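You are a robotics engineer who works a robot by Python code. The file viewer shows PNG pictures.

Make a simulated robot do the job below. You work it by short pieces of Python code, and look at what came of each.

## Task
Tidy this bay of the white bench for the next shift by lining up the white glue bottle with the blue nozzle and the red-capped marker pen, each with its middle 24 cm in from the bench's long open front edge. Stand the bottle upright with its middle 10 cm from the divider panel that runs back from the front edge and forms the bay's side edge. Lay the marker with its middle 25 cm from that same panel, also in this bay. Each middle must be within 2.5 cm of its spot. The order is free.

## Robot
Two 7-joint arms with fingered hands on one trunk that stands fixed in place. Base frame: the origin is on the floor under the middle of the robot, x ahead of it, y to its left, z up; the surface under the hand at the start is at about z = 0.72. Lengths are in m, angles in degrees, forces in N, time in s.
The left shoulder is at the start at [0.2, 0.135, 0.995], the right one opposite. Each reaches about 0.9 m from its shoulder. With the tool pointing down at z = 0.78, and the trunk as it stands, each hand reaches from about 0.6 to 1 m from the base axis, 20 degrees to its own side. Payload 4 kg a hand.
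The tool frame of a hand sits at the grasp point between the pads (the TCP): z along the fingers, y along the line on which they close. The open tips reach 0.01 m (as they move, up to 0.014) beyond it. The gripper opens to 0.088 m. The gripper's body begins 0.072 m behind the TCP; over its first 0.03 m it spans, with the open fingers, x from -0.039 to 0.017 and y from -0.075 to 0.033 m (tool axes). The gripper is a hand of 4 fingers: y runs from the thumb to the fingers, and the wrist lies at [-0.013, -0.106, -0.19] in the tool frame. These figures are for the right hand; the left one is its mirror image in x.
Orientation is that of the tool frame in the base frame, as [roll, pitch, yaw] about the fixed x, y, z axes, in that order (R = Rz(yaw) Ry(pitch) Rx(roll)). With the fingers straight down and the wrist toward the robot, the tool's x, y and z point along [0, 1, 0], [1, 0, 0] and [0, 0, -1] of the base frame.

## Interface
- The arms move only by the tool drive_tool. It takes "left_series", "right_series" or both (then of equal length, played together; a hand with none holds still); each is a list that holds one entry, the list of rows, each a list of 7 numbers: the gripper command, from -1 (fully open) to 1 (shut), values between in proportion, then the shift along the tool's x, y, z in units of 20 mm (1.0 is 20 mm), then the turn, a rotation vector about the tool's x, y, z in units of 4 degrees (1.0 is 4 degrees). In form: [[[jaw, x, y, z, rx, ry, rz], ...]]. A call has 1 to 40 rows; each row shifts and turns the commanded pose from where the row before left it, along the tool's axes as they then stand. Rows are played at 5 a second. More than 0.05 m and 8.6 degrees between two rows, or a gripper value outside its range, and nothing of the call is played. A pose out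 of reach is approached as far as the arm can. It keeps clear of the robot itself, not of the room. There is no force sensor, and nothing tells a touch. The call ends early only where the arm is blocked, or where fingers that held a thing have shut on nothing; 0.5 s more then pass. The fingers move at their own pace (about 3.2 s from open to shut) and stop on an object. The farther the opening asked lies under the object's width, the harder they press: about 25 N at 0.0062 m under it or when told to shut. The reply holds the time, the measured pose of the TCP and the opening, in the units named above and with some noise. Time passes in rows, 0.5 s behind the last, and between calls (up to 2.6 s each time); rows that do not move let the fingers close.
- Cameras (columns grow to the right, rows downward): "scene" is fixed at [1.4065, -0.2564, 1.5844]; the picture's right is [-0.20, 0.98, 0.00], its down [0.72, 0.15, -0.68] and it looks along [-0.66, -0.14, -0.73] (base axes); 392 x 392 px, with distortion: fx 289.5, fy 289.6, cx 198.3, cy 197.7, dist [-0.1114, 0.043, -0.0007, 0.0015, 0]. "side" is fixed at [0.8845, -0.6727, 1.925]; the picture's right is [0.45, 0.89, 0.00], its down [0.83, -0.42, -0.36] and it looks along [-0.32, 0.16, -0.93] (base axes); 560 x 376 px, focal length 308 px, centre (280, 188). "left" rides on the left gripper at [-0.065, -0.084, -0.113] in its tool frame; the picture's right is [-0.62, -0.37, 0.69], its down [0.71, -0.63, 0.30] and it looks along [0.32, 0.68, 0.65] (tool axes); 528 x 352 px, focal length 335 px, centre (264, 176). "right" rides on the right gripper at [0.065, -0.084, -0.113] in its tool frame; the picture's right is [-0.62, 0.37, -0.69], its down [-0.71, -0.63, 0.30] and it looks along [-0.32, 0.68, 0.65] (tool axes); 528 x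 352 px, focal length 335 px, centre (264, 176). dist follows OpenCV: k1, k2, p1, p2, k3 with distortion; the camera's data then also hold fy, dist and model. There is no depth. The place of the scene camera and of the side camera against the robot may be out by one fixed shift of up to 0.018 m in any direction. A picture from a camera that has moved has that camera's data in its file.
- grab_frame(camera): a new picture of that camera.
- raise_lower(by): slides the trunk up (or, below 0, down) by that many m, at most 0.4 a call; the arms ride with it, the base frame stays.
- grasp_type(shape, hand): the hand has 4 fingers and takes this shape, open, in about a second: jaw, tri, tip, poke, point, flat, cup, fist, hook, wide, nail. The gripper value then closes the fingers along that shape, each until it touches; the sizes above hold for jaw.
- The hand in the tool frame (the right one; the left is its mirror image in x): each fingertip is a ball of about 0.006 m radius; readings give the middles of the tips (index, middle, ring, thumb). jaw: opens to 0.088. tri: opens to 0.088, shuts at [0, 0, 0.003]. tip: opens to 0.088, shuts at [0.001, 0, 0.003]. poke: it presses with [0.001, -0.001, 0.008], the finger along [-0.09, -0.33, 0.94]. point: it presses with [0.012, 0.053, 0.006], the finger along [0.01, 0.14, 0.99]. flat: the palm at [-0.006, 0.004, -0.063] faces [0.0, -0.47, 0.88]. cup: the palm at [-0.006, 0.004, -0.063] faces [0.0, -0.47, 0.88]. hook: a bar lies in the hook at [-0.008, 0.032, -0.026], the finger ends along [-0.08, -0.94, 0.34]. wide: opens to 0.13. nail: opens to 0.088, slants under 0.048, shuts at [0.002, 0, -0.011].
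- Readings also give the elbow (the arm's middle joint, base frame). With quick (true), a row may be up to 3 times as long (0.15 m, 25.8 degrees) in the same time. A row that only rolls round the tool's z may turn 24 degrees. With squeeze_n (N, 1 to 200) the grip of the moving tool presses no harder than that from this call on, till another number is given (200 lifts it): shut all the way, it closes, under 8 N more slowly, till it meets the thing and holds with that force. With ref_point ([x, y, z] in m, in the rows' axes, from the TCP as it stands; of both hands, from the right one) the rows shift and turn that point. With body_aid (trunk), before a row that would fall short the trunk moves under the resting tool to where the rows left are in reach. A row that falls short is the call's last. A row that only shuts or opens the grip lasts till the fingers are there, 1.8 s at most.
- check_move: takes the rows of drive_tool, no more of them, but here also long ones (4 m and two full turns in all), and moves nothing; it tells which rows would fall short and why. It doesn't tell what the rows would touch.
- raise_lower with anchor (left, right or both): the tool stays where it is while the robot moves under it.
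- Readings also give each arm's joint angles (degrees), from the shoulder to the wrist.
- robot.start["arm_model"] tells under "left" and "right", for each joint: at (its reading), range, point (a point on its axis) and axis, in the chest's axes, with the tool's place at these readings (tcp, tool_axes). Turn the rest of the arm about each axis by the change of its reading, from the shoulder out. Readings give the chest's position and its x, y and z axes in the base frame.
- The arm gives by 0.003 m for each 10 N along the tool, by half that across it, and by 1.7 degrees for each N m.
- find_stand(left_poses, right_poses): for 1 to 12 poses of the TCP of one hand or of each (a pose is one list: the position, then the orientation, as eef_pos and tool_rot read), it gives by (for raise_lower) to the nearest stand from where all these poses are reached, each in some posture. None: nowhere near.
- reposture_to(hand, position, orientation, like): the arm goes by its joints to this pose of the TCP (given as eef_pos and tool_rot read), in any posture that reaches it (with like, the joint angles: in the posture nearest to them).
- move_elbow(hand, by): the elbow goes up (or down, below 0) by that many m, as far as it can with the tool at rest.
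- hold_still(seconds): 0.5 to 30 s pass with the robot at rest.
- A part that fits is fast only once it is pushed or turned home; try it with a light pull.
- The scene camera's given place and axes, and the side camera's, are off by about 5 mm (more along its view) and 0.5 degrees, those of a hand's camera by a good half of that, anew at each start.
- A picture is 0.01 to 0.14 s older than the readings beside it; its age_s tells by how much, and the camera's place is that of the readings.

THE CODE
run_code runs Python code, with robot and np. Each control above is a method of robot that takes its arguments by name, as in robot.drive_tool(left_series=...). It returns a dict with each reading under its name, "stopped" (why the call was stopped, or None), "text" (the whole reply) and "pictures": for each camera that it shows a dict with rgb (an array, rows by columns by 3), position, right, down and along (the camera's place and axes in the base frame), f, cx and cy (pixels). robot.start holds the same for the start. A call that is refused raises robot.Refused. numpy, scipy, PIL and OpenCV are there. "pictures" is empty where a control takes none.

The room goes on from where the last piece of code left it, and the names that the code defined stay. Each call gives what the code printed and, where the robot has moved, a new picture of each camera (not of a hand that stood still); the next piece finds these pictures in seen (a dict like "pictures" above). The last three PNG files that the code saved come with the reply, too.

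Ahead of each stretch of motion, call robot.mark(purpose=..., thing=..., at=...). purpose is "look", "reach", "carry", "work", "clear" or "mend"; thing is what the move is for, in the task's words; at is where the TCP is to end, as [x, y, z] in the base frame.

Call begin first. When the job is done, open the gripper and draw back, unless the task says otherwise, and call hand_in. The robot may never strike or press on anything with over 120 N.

Request:
begin()

```text
The code runs in /workdir/runs/start0.
t: 0.0
left_eef_pos: [0.6157, -0.1069, 0.9585]
left_tool_rot: [-180.0, 0.0, 90.0]
left_width: 0.0876
left_shape: jaw
left_fingertips: [[-0.0057, 0.0491, 0.0019], [0.0086, 0.05, 0.0032], [0.0236, 0.0494, 0.0005], [-0.0003, -0.0498, 0.0009]]
left_joint angles: [-36.3, 14.0, 0.4, 118.1, -53.3, 26.7, 80.8]
left_elbow: [0.301, 0.0593, 1.3383]
right_eef_pos: [0.3495, -0.4117, 0.9702]
right_tool_rot: [-179.9, 0.0, 90.0]
right_width: 0.0877
right_shape: jaw
right_fingertips: [[0.0047, 0.0492, 0.0028], [-0.009, 0.0503, 0.0033], [-0.0233, 0.0503, -0.0001], [0.0004, -0.0505, 0.0009]]
right_joint angles: [77.0, 0.0, -4.7, 134.0, 49.2, 51.9, -115.2]
right_elbow: [0.2044, -0.1734, 1.3549]
trunk travel left (down, up): [-0.45, 0.32]
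chest position: [0.2008, 0.0003, 0.9947]
chest axes: [[1.0, 0.0, -0.0011], [0.0, 1.0, 0.0004], [0.0011, -0.0004, 1.0]]
at 0 s; pictures: scene, right, left, side
```

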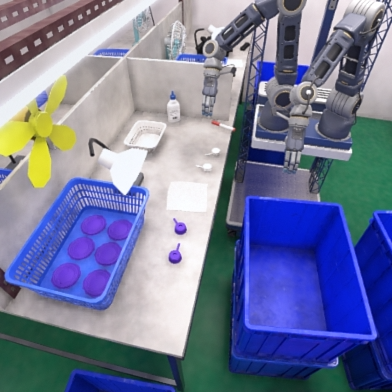

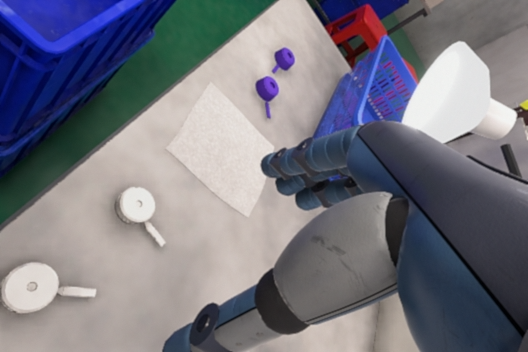

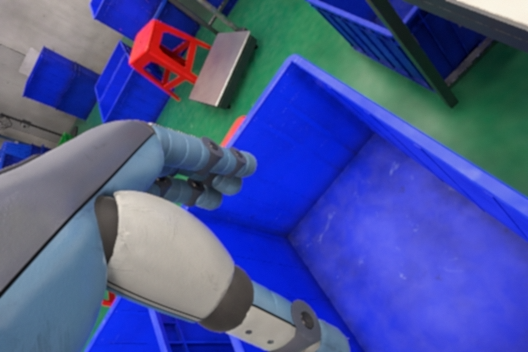

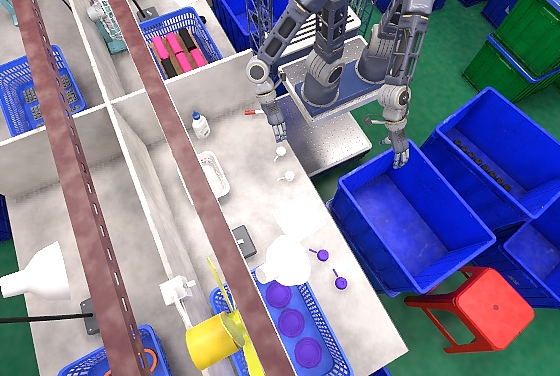

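```python
from PIL import Image
import cv2
S=robot.start
print({k:v for k,v in S.items() if k not in('pictures','text')})
for c,p in S['pictures'].items():
    print(c,{k:v for k,v in p.items() if k!='rgb'},p['rgb'].shape)
def crop(p,box,s,name):
    im=Image.fromarray(np.asarray(p['rgb'] if isinstance(p,dict) else p).astype(np.uint8)).crop(box)
    im=im.resize((im.width*s,im.height*s),Image.BICUBIC); im.save(name)
crop(S['pictures']['scene'],(0,0,392,392),3,'a.png')
crop(S['pictures']['side'],(0,0,560,376),2,'b.png')
crop(S['pictures']['side'],(150,30,330,210),6,'c.png')
```

```text
{'stopped': None, 't': 0.0, 'left_eef_pos': [0.6157, -0.1069, 0.9585], 'left_tool_rot': [-180.0, 0.0, 90.0], 'left_width': 0.0876, 'left_shape': 'jaw', 'left_fingertips': [[-0.0057, 0.0491, 0.0019], [0.0086, 0.05, 0.0032], [0.0236, 0.0494, 0.0005], [-0.0003, -0.0498, 0.0009]], 'left_joint angles': [-36.3, 14.0, 0.4, 118.1, -53.3, 26.7, 80.8], 'left_elbow': [0.301, 0.0593, 1.3383], 'right_eef_pos': [0.3495, -0.4117, 0.9702], 'right_tool_rot': [-179.9, 0.0, 90.0], 'right_width': 0.0877, 'right_shape': 'jaw', 'right_fingertips': [[0.0047, 0.0492, 0.0028], [-0.009, 0.0503, 0.0033], [-0.0233, 0.0503, -0.0001], [0.0004, -0.0505, 0.0009]], 'right_joint angles': [77.0, 0.0, -4.7, 134.0, 49.2, 51.9, -115.2], 'right_elbow': [0.2044, -0.1734, 1.3549], 'trunk travel left (down, up)': [-0.45, 0.32], 'chest position': [0.2008, 0.0003, 0.9947], 'chest axes': [[1.0, 0.0, -0.0011], [0.0, 1.0, 0.0004], [0.0011, -0.0004, 1.0]], 'arm_model': {'left': {'at': [-36.29, 13.97, 0.38, 118.1, -53.28, 26.73, 80.8], 'range': [[-124.0, 124.0], [-84.0, 118.0], [-147.0, 147.0], [2.0, 147.0], [-164.0, 164.0], [-115.0, 115.0], [-172.0, 172.0]], 'point': [[-0.0009, 0.1353, -0.1496], [-0.0011, 0.1354, 0.0004], [0.0199, 0.12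, 0.1054], [0.0975, 0.0625, 0.3414], [0.1783, 0.0023, 0.3004], [0.3077, -0.0942, 0.155], [0.3499, -0.0943, 0.0991]], 'axis': [[-0.0011, 0.0004, 1.0], [0.5918, 0.806, 0.0003], [-0.1935, 0.1425, -0.9707], [0.5971, 0.8022, -0.0013], [-0.5956, 0.4443, 0.6692], [0.7878, 0.16, 0.5948], [-0.6026, 0.0004, 0.798]], 'slides': [False, False, False, False, False, False, False], 'tcp': [0.4138, -0.1069, -0.0347], 'tool_axes': [[0.0001, 1.0, -0.0004], [1.0, -0.0001, 0.001], [0.001, -0.0004, -1.0]]}, 'right': {'at': [76.97, -0.03, -4.72, 133.98, 49.17, 51.9, -115.15], 'range': [[-124.0, 124.0], [-84.0, 118.0], [-147.0, 147.0], [2.0, 147.0], [-164.0, 164.0], [-115.0, 115.0], [-172.0, 172.0]], 'point': [[-0.0009, -0.1347, -0.1495], [-0.0011, -0.1346, 0.0005], [-0.0012, -0.1345, 0.1087], [0.0039, -0.171, 0.361], [0.0183, -0.2692, 0.3167], [0.0411, -0.4241, 0.1659], [0.0832, -0.4241, 0.1101]], 'axis': [[0.0011, -0.0004, -1.0], [0.9743, 0.2254, 0.001], [-0.0012, 0.0008, 1.0], [0.9895, 0.1446, 0.0011], [0.1049, -0.7126, -0.6937], [0.7223, -0.4249, 0.5456], [0.6026, -0.0003, -0.798]], 'slides': [False, False, False, False, False, False, False], 'tcp': [0.1472, -0.4116, -0.0238], 'tool_axes': [[0.0001, 1.0, -0.0003], [1.0, -0.0001, 0.001], [0.001, -0.0003, -1.0]]}}}
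scene {'position': array([ 1.4065, -0.2564,  1.5844]), 'right': array([-0.2005,  0.9797,  0.    ]), 'down': array([ 0.7201,  0.1474, -0.678 ]), 'along': array([-0.6642, -0.1359, -0.735 ]), 'f': 289.5, 'cx': 198.3, 'cy': 197.7, 'fy': 289.6, 'dist': array([-0.1114,  0.043 , -0.0007,  0.0015,  0.    ]), 'model': 'radial', 'age_s': 0.112} (392, 392, 3)
right {'position': array([ 0.2667, -0.3468,  1.0836]), 'right': array([ 0.3694, -0.62  ,  0.6922]), 'down': array([-0.6301, -0.7146, -0.3037]), 'along': array([ 0.683 , -0.324 , -0.6547]), 'f': 334.6, 'cx': 264.0, 'cy': 176.0, 'age_s': 0.109} (352, 528, 3)
left {'position': array([ 0.5321, -0.1738,  1.0712]), 'right': array([-0.3698, -0.6195, -0.6924]), 'down': array([-0.63  ,  0.715 , -0.3033]), 'along': array([ 0.6829,  0.3241, -0.6546]), 'f': 334.6, 'cx': 264.0, 'cy': 176.0, 'age_s': 0.116} (352, 528, 3)
side {'position': array([ 0.8845, -0.6727,  1.925 ]), 'right': array([0.4512, 0.8924, 0.    ]), 'down': array([ 0.8327, -0.421 , -0.3598]), 'along': array([-0.3211,  0.1623, -0.933 ]), 'f': 307.9, 'cx': 280.0, 'cy': 188.0, 'age_s': 0.103} (376, 560, 3)
at 0 s; pictures: a.png, b.png, c.png
```

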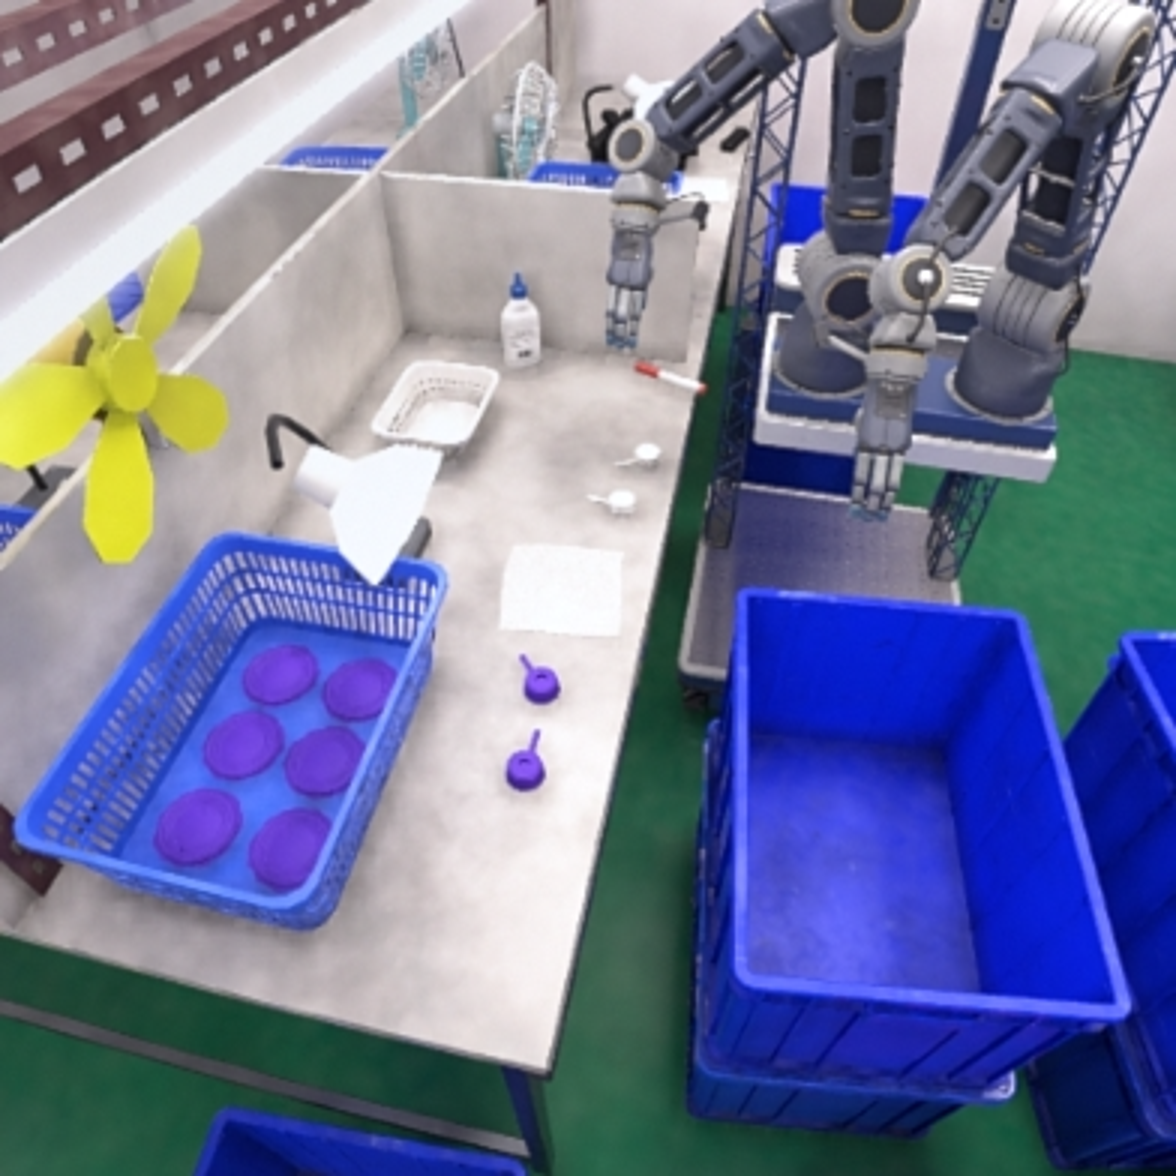

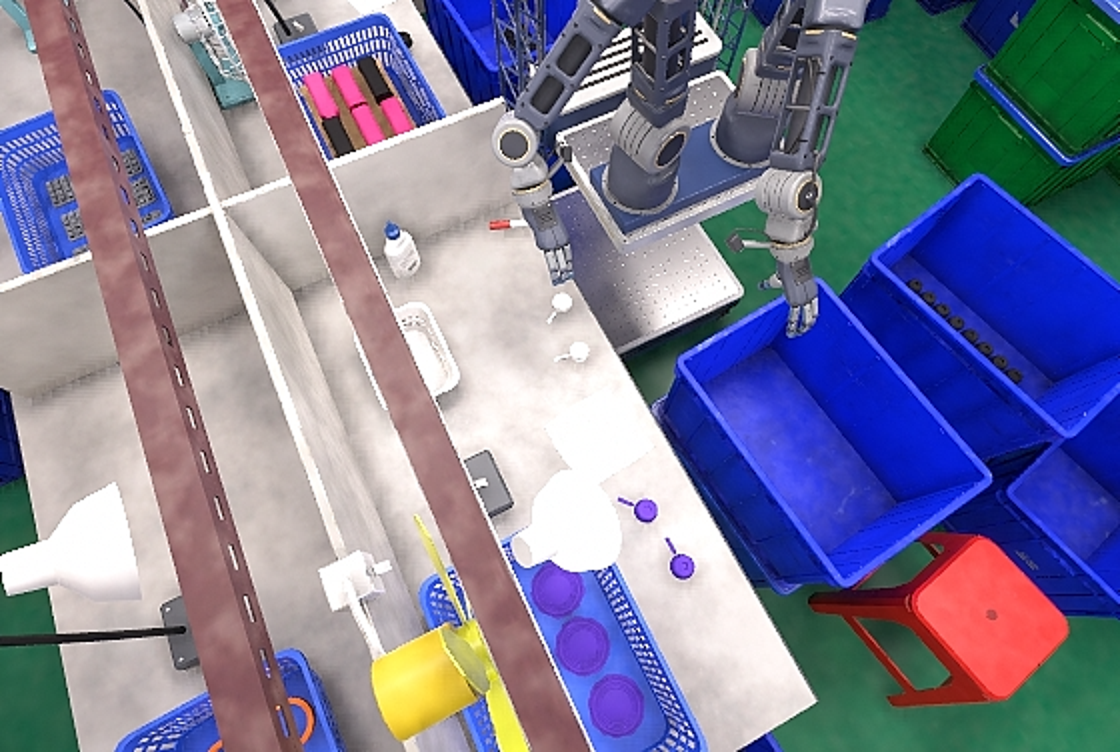

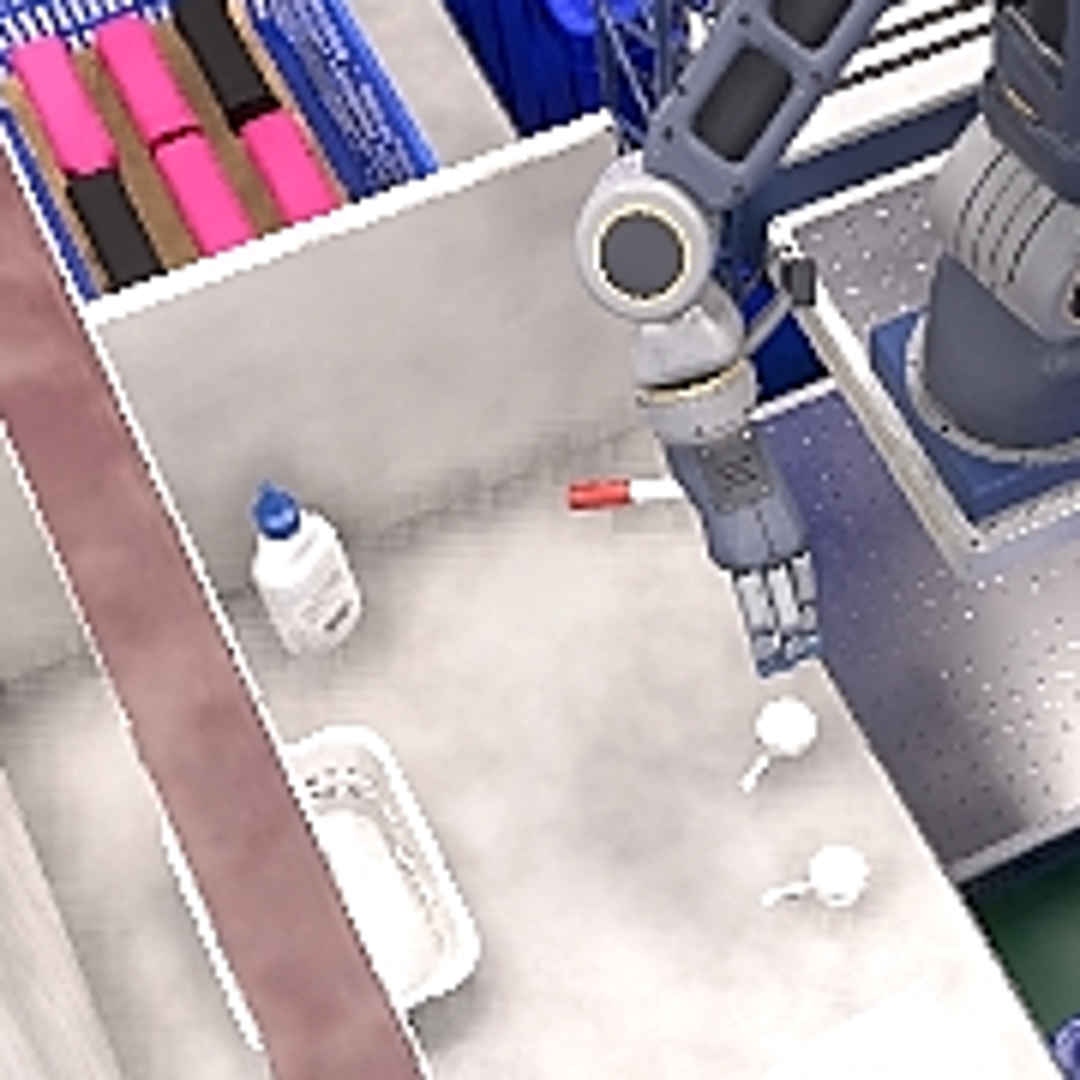

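```python
def avg(cam,n=6):
    ps=[robot.grab_frame(camera=cam)['pictures'][cam] for i in range(n)]
    p=dict(ps[-1]); p['rgb']=np.mean([np.asarray(q['rgb'],float) for q in ps],0)
    for k in('position','right','down','along'): p[k]=np.mean([q[k] for q in ps],0)
    return p
P0={c:avg(c) for c in('scene','side','right')}
def ray(p,u,v):
    if 'dist' in p:
        K=np.array([[p['f'],0,p['cx']],[0,p['fy'],p['cy']],[0,0,1]])
        x,y=cv2.undistortPointsIter(np.array([[[u,v]]],float),K,np.array(p['dist']),None,None,(3,50,1e-9))[0,0]
    else: x,y=(u-p['cx'])/p['f'],(v-p['cy'])/p['f']
    d=x*np.array(p['right'])+y*np.array(p['down'])+np.array(p['along'])
    return np.array(p['position']),d/np.linalg.norm(d)
def onz(p,u,v,z):
    o,d=ray(p,u,v); return o+d*(z-o[2])/d[2]
def proj(p,X):
    X=np.asarray(X,float)-p['position']; z=X@p['along']; x=X@p['right']/z; y=X@p['down']/z
    if 'dist' in p:
        k1,k2,p1,p2,k3=p['dist']; r=x*x+y*y; g=1+k1*r+k2*r*r
        x,y=x*g+2*p1*x*y+p2*(r+2*x*x),y*g+p1*(r+2*y*y)+2*p2*x*y
    return np.stack([x*p['f']+p['cx'],y*p.get('fy',p['f'])+p['cy']],-1)
def tri(obs):
    A=np.zeros((3,3));b=np.zeros(3);R=[ray(*o) for o in obs]
    for o,d in R:
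        M=np.eye(3)-np.outer(d,d);A+=M;b+=M@o
    X=np.linalg.solve(A,b)
    return X,[np.linalg.norm(np.cross(X-o,d)) for o,d in R]
from PIL import ImageDraw
def zoom(p,box,s,name,step=10,pts=(),gamma=1):
    a=np.asarray(p['rgb'],float)/255
    im=Image.fromarray((a**gamma*255).astype(np.uint8)).crop(box)
    im=im.resize((im.width*s,im.height*s),Image.BICUBIC);d=ImageDraw.Draw(im)
    # continuous coords: pixel i spans i..i+1
    for u in range(-(-box[0]//step)*step,box[2],step):
        x=(u-box[0])*s; d.line([(x,0),(x,8)],fill=(255,0,0)); d.text((x+2,8),str(u),fill=(255,0,0))
        for v in range(-(-box[1]//step)*step,box[3],step):
            y=(v-box[1])*s; d.point([(x,y),(x+1,y),(x-1,y),(x,y+1),(x,y-1)],fill=(255,0,0))
    for v in range(-(-box[1]//step)*step,box[3],step):
        y=(v-box[1])*s; d.line([(0,y),(8,y)],fill=(255,0,0)); d.text((10,y),str(v),fill=(255,0,0))
    for q in pts:
        x,y=(q[0]-box[0])*s,(q[1]-box[1])*s; d.ellipse([x-2,y-2,x+2,y+2],fill=(0,255,0))
    im.save(name)
zoom(P0['scene'],(115,45,255,185),8,'a.png',gamma=1.5)
zoom(P0['side'],(170,40,310,190),8,'b.png',gamma=2)
zoom(P0['right'],(0,0,528,352),2,'c.png',step=50)
np.set_printoptions(precision=4,suppress=True)
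```

```text
at 0 s; pictures: a.png, b.png, c.png
```

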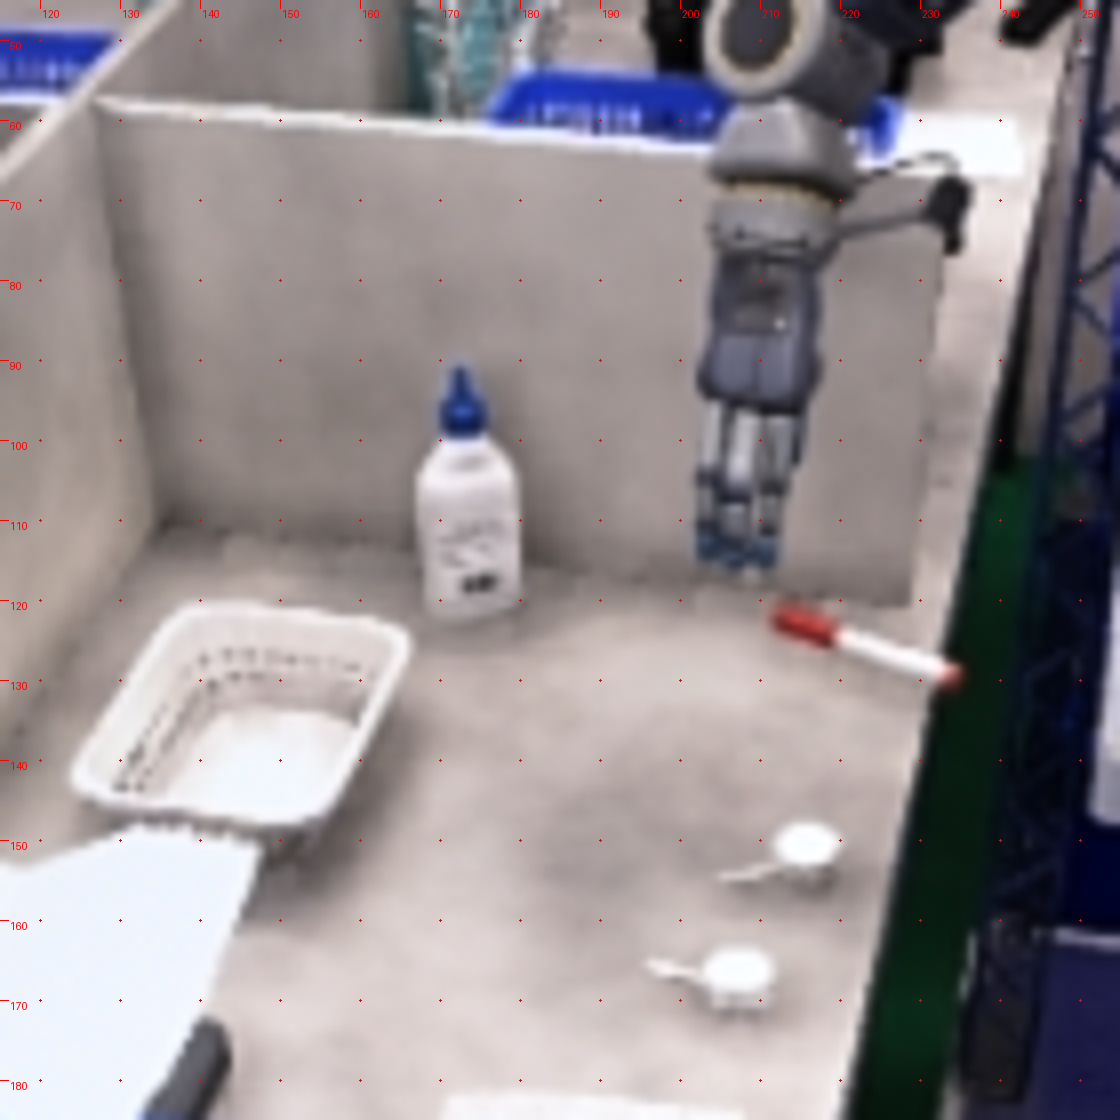

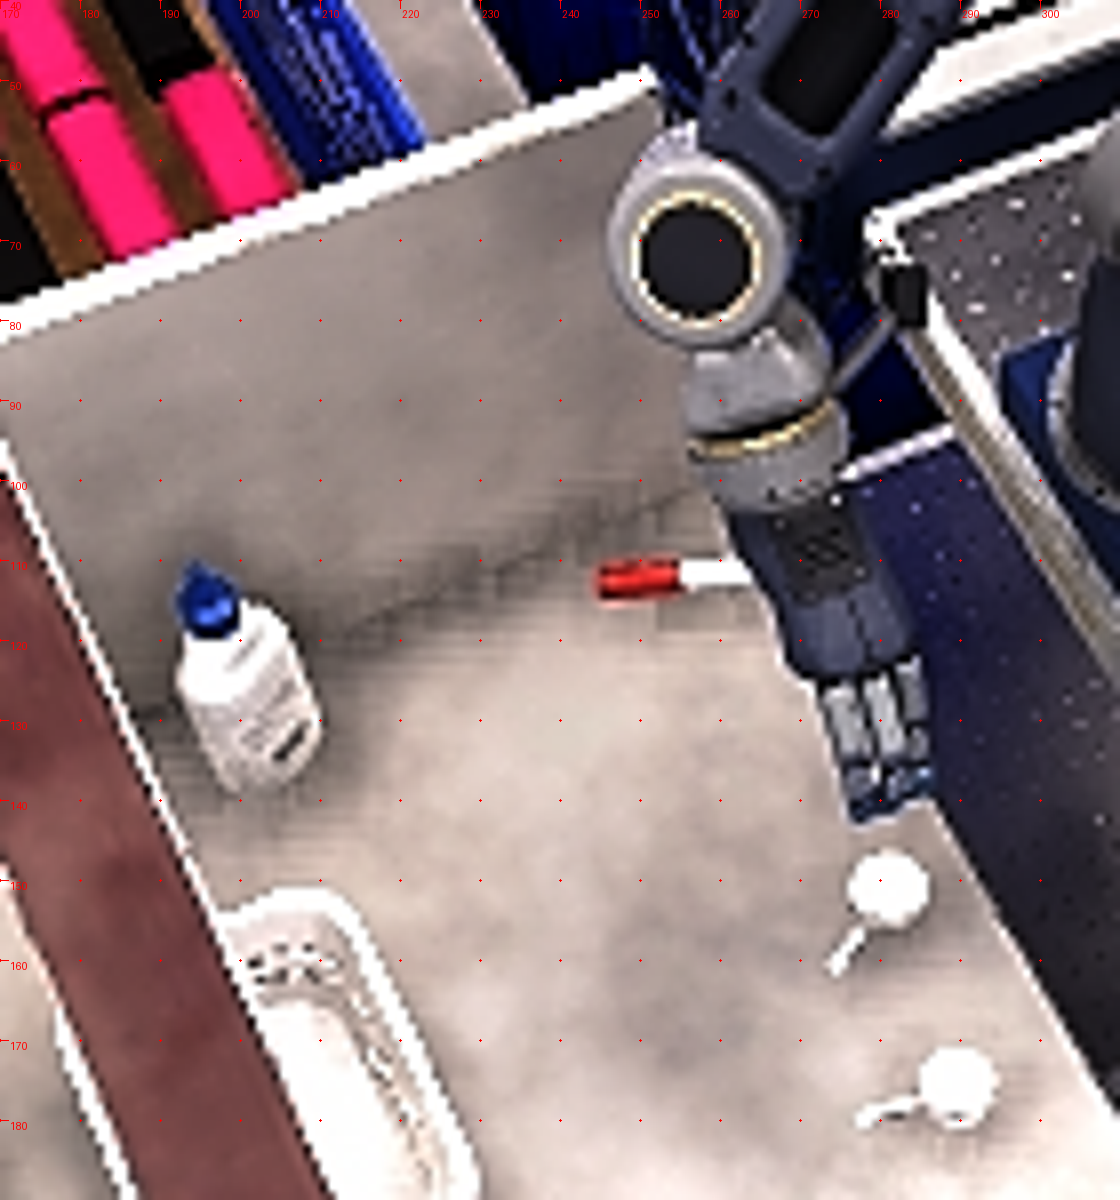

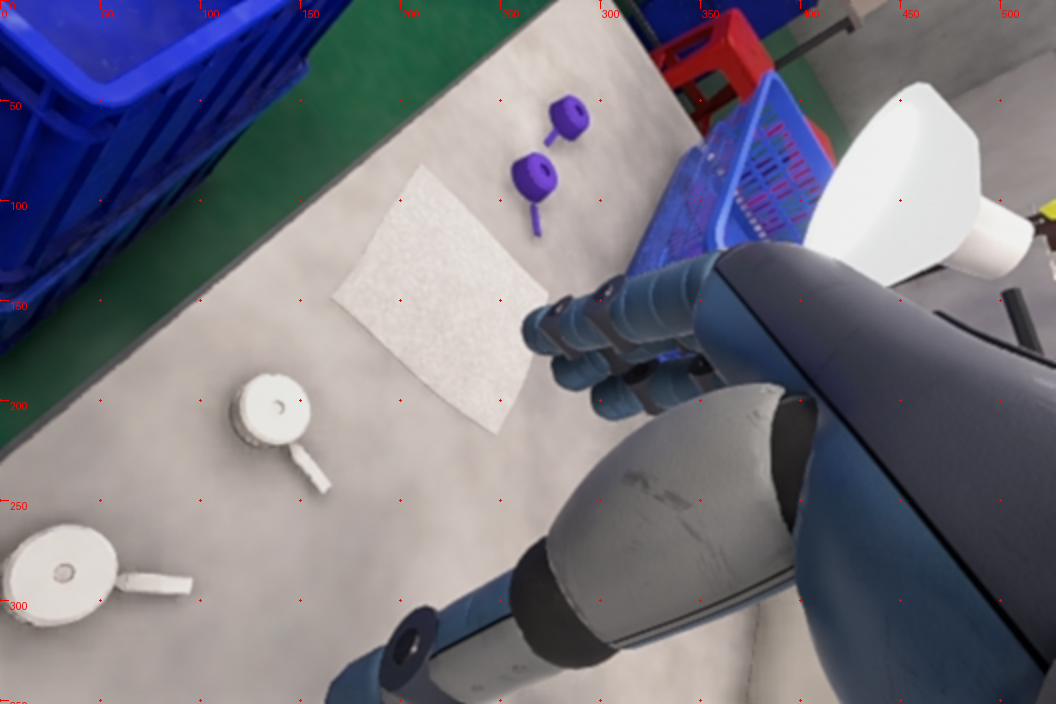

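```python
zoom(P0['scene'],(130,170,240,370),6,'a.png',gamma=2)
zoom(P0['side'],(260,180,420,370),6,'b.png',gamma=4)
zoom(P0['scene'],(265,80,335,185),10,'c.png',gamma=1)
```

```text
at 0 s; pictures: a.png, b.png, c.png
```

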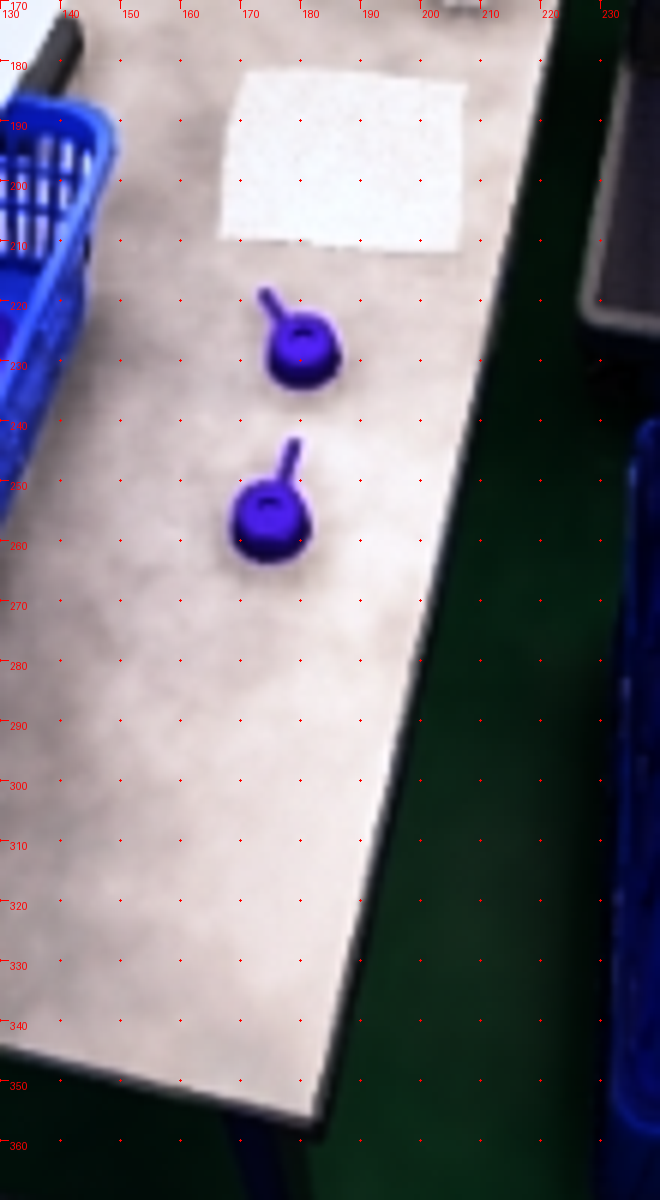

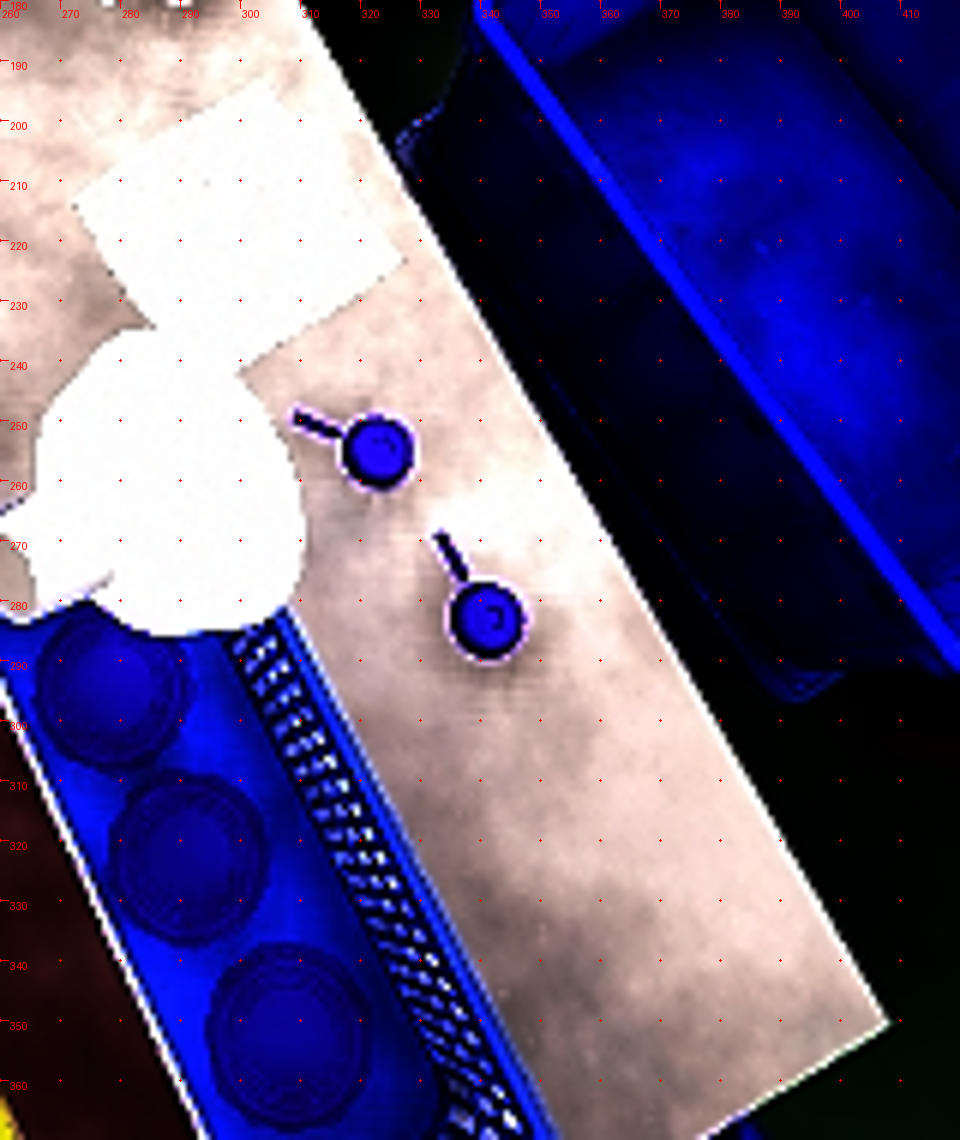

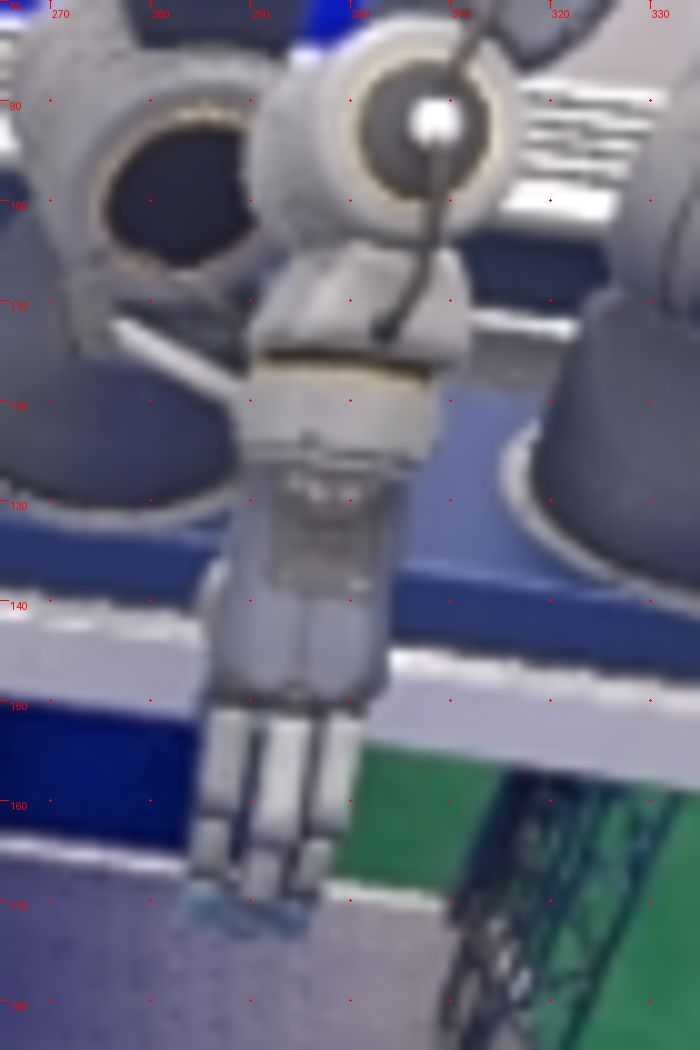

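```python
from scipy.spatial.transform import Rotation as Rot
sc,sd,rc=P0['scene'],P0['side'],P0['right']
F={
'k1':dict(scene=(215.8,150.4),side=(281,150.9),right=(32,286.5)),
'k2':dict(scene=(207.3,166.3),side=(289.7,175.2),right=(139.3,203.5)),
'k1t':dict(scene=(205,154.8),side=(274,161.3),right=(96,293)),
'k2t':dict(scene=(195.8,165.5),side=(277,180),right=(163,245)),
'p1':dict(scene=(180.5,225.8),side=(323.5,254.7),right=(272,84.5)),
'p2':dict(scene=(174.7,254),side=(342,283),right=(289,56)),
'p1t':dict(scene=(173.5,218.3),side=(308.7,249.2),right=(269.3,118)),
'p2t':dict(scene=(179.3,243.1),side=(333,268.8),right=(273.5,73)),
'pa':dict(scene=(207.8,184),side=(304,193.5),right=(166,149)),
'pb':dict(scene=(206.8,212),side=(327.7,223.3),right=(210,82)),
'pc':dict(scene=(170.8,181.8),side=(272.3,213.8),right=(248.5,217)),
'corner':dict(scene=(182.6,356.7),side=(408.4,350.6)),
'noz':dict(scene=(172.5,90.8),side=(194.4,110.3)),
'cap':dict(scene=(211.7,122.1),side=(244.4,112.7)),
'capj':dict(scene=(219.5,124.3),side=(255,112)),
}
for k,o in F.items():
    print(k,*tri([(P0[c],*uv) for c,uv in o.items()]), tri([(P0[c],*o[c]) for c in('scene','side')])[0])
def pose(r,h='right'):
    return np.array(r[h+'_eef_pos']),Rot.from_euler('xyz',r[h+'_tool_rot'],degrees=True).as_matrix()
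tips={}
for h in('left','right'):
    p,R=pose(S,h); tips[h]=p+np.array(S[h+'_fingertips'])@R.T
    print(h,proj(sc,tips[h]),proj(sd,tips[h]))
print(proj(rc,tips['right']))
print('edge')
for uv in[(182.6,356.7),(200,275),(220.5,180),(229,139),(236.5,103)]: print(onz(sc,*uv,.72))
for uv in[(408.4,350.6),(309.5,180),(287,141)]: print(onz(sd,*uv,.72))
for uv in[(0,231),(280,0)]: print(onz(rc,*uv,.72))
print('div')
for uv in[(135,110.5),(190,116.8),(228.7,121)]: print(onz(sc,*uv,.72))
for uv in[(215,118.3),(256,101.4)]: print(onz(sd,*uv,.72))
zoom(sd,(370,100,420,180),12,'a.png',pts=proj(sd,tips['left']))
zoom(sd,(255,100,305,160),14,'b.png',pts=proj(sd,tips['right']))
zoom(sc,(190,85,245,140),14,'c.png',pts=proj(sc,tips['right']))
```

```text
k1 [ 0.3274 -0.3871  0.739 ] [np.float64(0.006194938421829757), np.float64(0.0031388754117033044), np.float64(0.004013135989511349)] [ 0.3279 -0.3892  0.7403]
k2 [ 0.447  -0.4062  0.7397] [np.float64(0.00595981286737793), np.float64(0.003612621715563143), np.float64(0.0038891815647963566)] [ 0.4459 -0.4082  0.7391]
k1t [ 0.3547 -0.4342  0.7275] [np.float64(0.005613437512443213), np.float64(0.004306389473888595), np.float64(0.0032127254092518915)] [ 0.3527 -0.4357  0.7261]
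k2t [ 0.4368 -0.4607  0.7253] [np.float64(0.005577117409711822), np.float64(0.003344880649402094), np.float64(0.00396676336331112)] [ 0.4362 -0.4627  0.7257]
p1 [ 0.7959 -0.4414  0.744 ] [np.float64(0.00582432403002445), np.float64(0.0016118284743802261), np.float64(0.006738725371051141)] [ 0.7961 -0.4449  0.7464]
p2 [ 0.9151 -0.4321  0.7426] [np.float64(0.0060672743106361445), np.float64(0.0005235228056807114), np.float64(0.0064160229487451184)] [ 0.9159 -0.4354  0.7474]
p1t [ 0.7514 -0.4801  0.7247] [np.float64(0.006372364257834233), np.float64(0.0026290800231552063), np.float64(0.0056365274977505575)] [ 0.7512 -0.4829  0.7262]
p2t [ 0.8565 -0.4326  0.7241] [np.float64(0.005002429009762589), np.float64(0.0011033236151202412), np.float64(0.004950463085100009)] [ 0.8568 -0.4352  0.7264]
pa [ 0.539  -0.3872  0.7212] [np.float64(0.005478504983854946), np.float64(0.002486730339994061), np.float64(0.003515688676477568)] [ 0.5398 -0.3891  0.7231]
pb [ 0.693  -0.363   0.7216] [np.float64(0.005657447765864491), np.float64(0.0019809708398411813), np.float64(0.003855301385856323)] [ 0.6946 -0.3652  0.7253]
pc [ 0.5599 -0.5432  0.7228] [np.float64(0.006184759030056796), np.float64(0.003271566234771544), np.float64(0.005242867660278839)] [ 0.5596 -0.5457  0.7245]
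corner [ 1.216  -0.3383  0.7158] [np.float64(0.0020252325954401833), np.float64(0.0020252325954403217)] [ 1.216  -0.3383  0.7158]
noz [ 0.0868 -0.6534  0.8956] [np.float64(0.006838003305774594), np.float64(0.006838003305774627)] [ 0.0868 -0.6534  0.8956]
cap [ 0.0727 -0.4497  0.7286] [np.float64(0.007196747750042537), np.float64(0.0071967477500426)] [ 0.0727 -0.4497  0.7286]
capj [ 0.0941 -0.4051  0.7339] [np.float64(0.006373106729313568), np.float64(0.006373106729313669)] [ 0.0941 -0.4051  0.7339]
left [[287.1465 170.9139]
 [291.466  172.0071]
 [296.288  171.9179]
 [288.4799 152.3104]] [[395.8505 167.6705]
 [399.2939 166.3478]
 [403.0618 164.1059]
 [381.3261 144.3971]]
right [[212.0222 114.9406]
 [208.5846 114.8229]
 [205.075  113.6927]
 [214.9926 102.1494]] [[285.0485 139.5835]
 [281.7464 141.4278]
 [278.1347 142.5546]
 [271.5192 118.362 ]]
[[274.0672 167.2921]
 [288.7354 183.7215]
 [307.81   199.4857]
 [186.8774 347.7346]]
edge
[ 1.2182 -0.3395  0.72  ]
[ 0.9623 -0.3417  0.72  ]
[ 0.5046 -0.3433  0.72  ]
[ 0.2013 -0.3456  0.72  ]
[-0.1671 -0.3478  0.72  ]
[ 1.2137 -0.3378  0.72  ]
[ 0.4938 -0.3351  0.72  ]
[ 0.2835 -0.3339  0.72  ]
[ 0.3504 -0.3329  0.72  ]
[ 1.0792 -0.3293  0.72  ]
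div
[ 0.0311 -0.9094  0.72  ]
[ 0.0382 -0.5835  0.72  ]
[ 0.0371 -0.3682  0.72  ]
[ 0.0286 -0.5748  0.72  ]
[ 0.0291 -0.3668  0.72  ]
at 0 s; pictures: a.png, b.png, c.png
```

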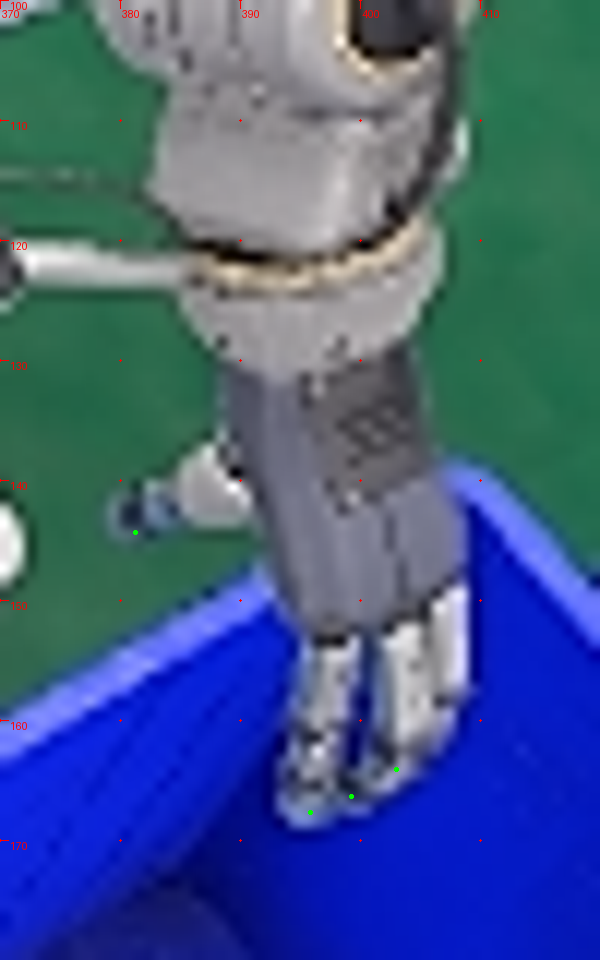

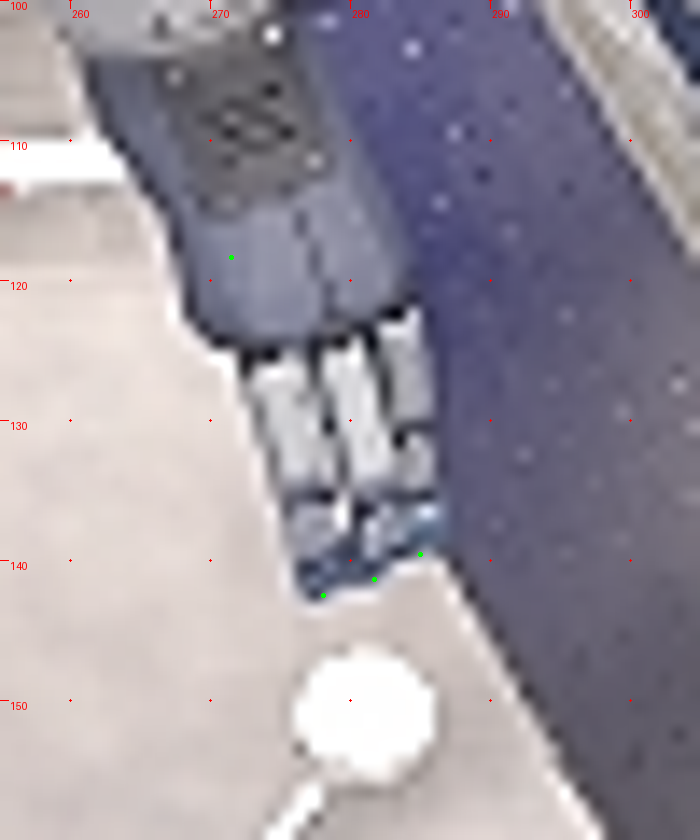

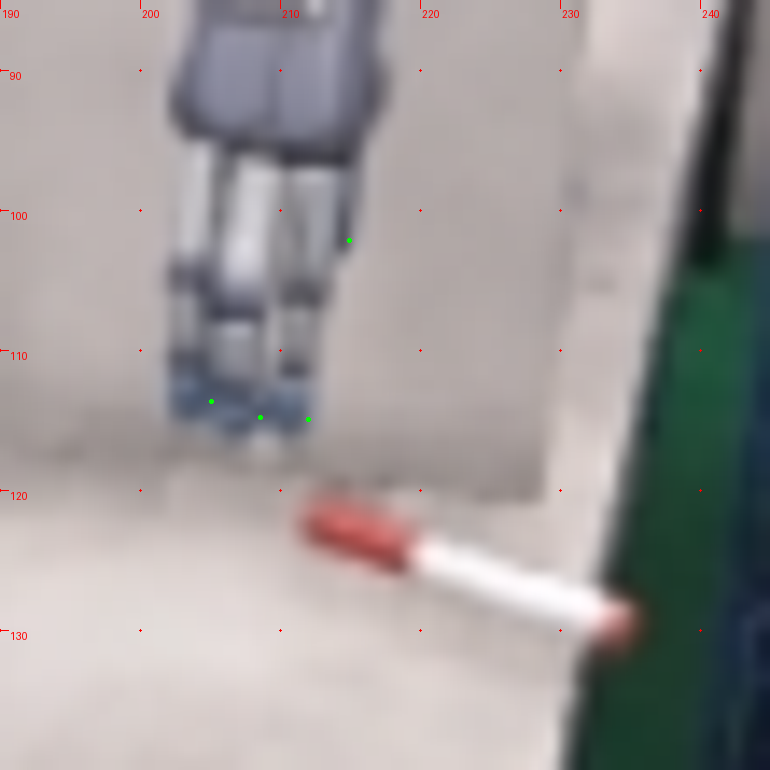

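```python
from scipy.optimize import least_squares
def corr(p,x):
    q=dict(p); R=Rot.from_rotvec(x[3:6]).as_matrix()
    q['position']=p['position']+x[:3]
    for k in('right','down','along'): q[k]=R@p[k]
    return q
T=[('scene',tips['right'][0],(211.0,114.5)),('scene',tips['right'][1],(206.9,114.7)),('scene',tips['right'][2],(203.3,113.6)),
('scene',tips['left'][0],(285,170.7)),('scene',tips['left'][1],(290.1,172)),('scene',tips['left'][2],(294.3,172)),
('side',tips['right'][0],(284.9,138.3)),('side',tips['right'][1],(281.3,140.2)),('side',tips['right'][2],(277.7,141.4)),
('side',tips['left'][0],(395.3,167.3)),('side',tips['left'][1],(399.2,166.3)),('side',tips['left'][3],(380.8,143)),
('right',tips['right'][0],(272.5,166)),('right',tips['right'][1],(287.5,183.5)),('right',tips['right'][2],(307,199))]
E=[('scene',uv) for uv in[(182.6,356.7),(200,275),(220.5,180),(229.7,139),(236.5,103)]]+[('side',uv) for uv in[(408.4,350.6),(309.5,180),(287,141)]]+[('right',uv) for uv in[(0,231),(280,0)]]
keys=list(F); cams=['scene','side','right']
X0=np.array([tri([(P0[c],*uv) for c,uv in F[k].items()])[0] for k in keys])
def res(x):
    C={c:corr(P0[c],x[6*i:6*i+6]) for i,c in enumerate(cams)}
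    zt,ey,es=x[18:21]; X=x[21:].reshape(-1,3); r=[]
    for i,(a,b) in enumerate([(.012,.5),(.012,.5),(.003,.3)]):
        r+=list(x[6*i:6*i+3]/a)+list(x[6*i+3:6*i+6]/np.radians(b))
    sg=dict(scene=.4,side=.4,right=1)
    for k,Xk in zip(keys,X):
        for c,uv in F[k].items(): r+=list((proj(C[c],Xk)-uv)/sg[c])
        if k in('pa','pb','pc','corner'): r.append((Xk[2]-zt-(0 if k=='corner' else .001))/.001)
    for c,Xk,uv in T: r+=list((proj(C[c],Xk)-uv)/sg[c]/1.5)
    for c,uv in E:
        q=onz(C[c],*uv,zt); r.append((q[1]-ey-es*(q[0]-.2))/.002)
    r.append((zt-.72)/.005)
    return np.array(r)
sol=least_squares(res,np.r_[np.zeros(18),.72,-.335,0,X0.ravel()],loss='soft_l1')
x=sol.x; print(x[:18].reshape(3,6),x[18:21],sol.cost,len(sol.fun))
for k,Xk in zip(keys,x[21:].reshape(-1,3)): print(k,Xk)
CX={c:x[6*i:6*i+6] for i,c in enumerate(cams)}
sc,sd=corr(P0['scene'],CX['scene']),corr(P0['side'],CX['side']); zt=x[18]
print('div')
for uv in[(135,110.5),(190,116.8),(228.7,121)]: print(onz(sc,*uv,zt))
for uv in[(215,118.3),(256,101.4)]: print(onz(sd,*uv,zt))
print('marker',onz(sc,211.7,122.1,zt+.009),onz(sc,235.3,129.6,zt+.009),onz(sd,244.4,112.7,zt+.009),onz(sd,263,111.6,zt+.009))
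def onx(p,u,v,xx):
    o,d=ray(p,u,v); return o+d*(xx-o[0])/d[0]
print('divtop',onx(sc,130,58.5,.03),onx(sc,200,64.2,.03),onx(sd,252,51,.03),onx(sd,171,82,.03))
print('basket',[onz(sc,*uv,zt+.06) for uv in[(166,124),(154,148),(124,143),(138,121)]],[onz(sd,*uv,zt+.06) for uv in[(212,151.5),(230,188)]])
zoom(sc,(155,85,195,130),24,'a.png',step=5,gamma=1.5)
zoom(sd,(180,102,222,147),24,'b.png',step=5,gamma=2)
```

```text
[[ 0.0022  0.0002 -0.0035  0.0073  0.0038 -0.0018]
 [-0.0014  0.0002 -0.0029  0.003  -0.0056  0.0057]
 [-0.0003 -0.0003 -0.0006 -0.001  -0.0061 -0.0034]] [ 0.7212 -0.3357  0.0033] 9.698528933964157 145
k1 [ 0.3296 -0.3843  0.738 ]
k2 [ 0.4496 -0.4037  0.7396]
k1t [ 0.3573 -0.4319  0.7274]
k2t [ 0.4393 -0.4581  0.7252]
p1 [ 0.7985 -0.4389  0.7459]
p2 [ 0.9176 -0.4295  0.7458]
p1t [ 0.754  -0.4772  0.7262]
p2t [ 0.8591 -0.4297  0.7265]
pa [ 0.5416 -0.3847  0.722 ]
pb [ 0.6957 -0.3605  0.7224]
pc [ 0.5624 -0.5403  0.7224]
corner [ 1.2174 -0.3323  0.721 ]
noz [ 0.0907 -0.6496  0.8933]
cap [ 0.0762 -0.4457  0.7276]
capj [ 0.0974 -0.4014  0.733 ]
div
[ 0.0355 -0.8974  0.7212]
[ 0.0395 -0.5739  0.7212]
[ 0.0362 -0.3593  0.7212]
[ 0.0395 -0.5765  0.7212]
[ 0.0384 -0.3698  0.7212]
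marker [ 0.0811 -0.4458  0.7302] [ 0.1244 -0.3144  0.7302] [ 0.0774 -0.4456  0.7302] [ 0.1097 -0.367   0.7302]
divtop [ 0.03   -0.8831  1.0167] [ 0.03   -0.5233  1.015 ] [ 0.03   -0.3608  1.0147] [ 0.03   -0.6844  1.0124]
basket [array([ 0.2247, -0.654 ,  0.7812]), array([ 0.4235, -0.6532,  0.7812]), array([ 0.4148, -0.8014,  0.7812]), array([ 0.2258, -0.8013,  0.7812])] [array([ 0.2259, -0.6535,  0.7812]), array([ 0.4083, -0.6506,  0.7812])]
at 0 s; pictures: a.png, b.png
```

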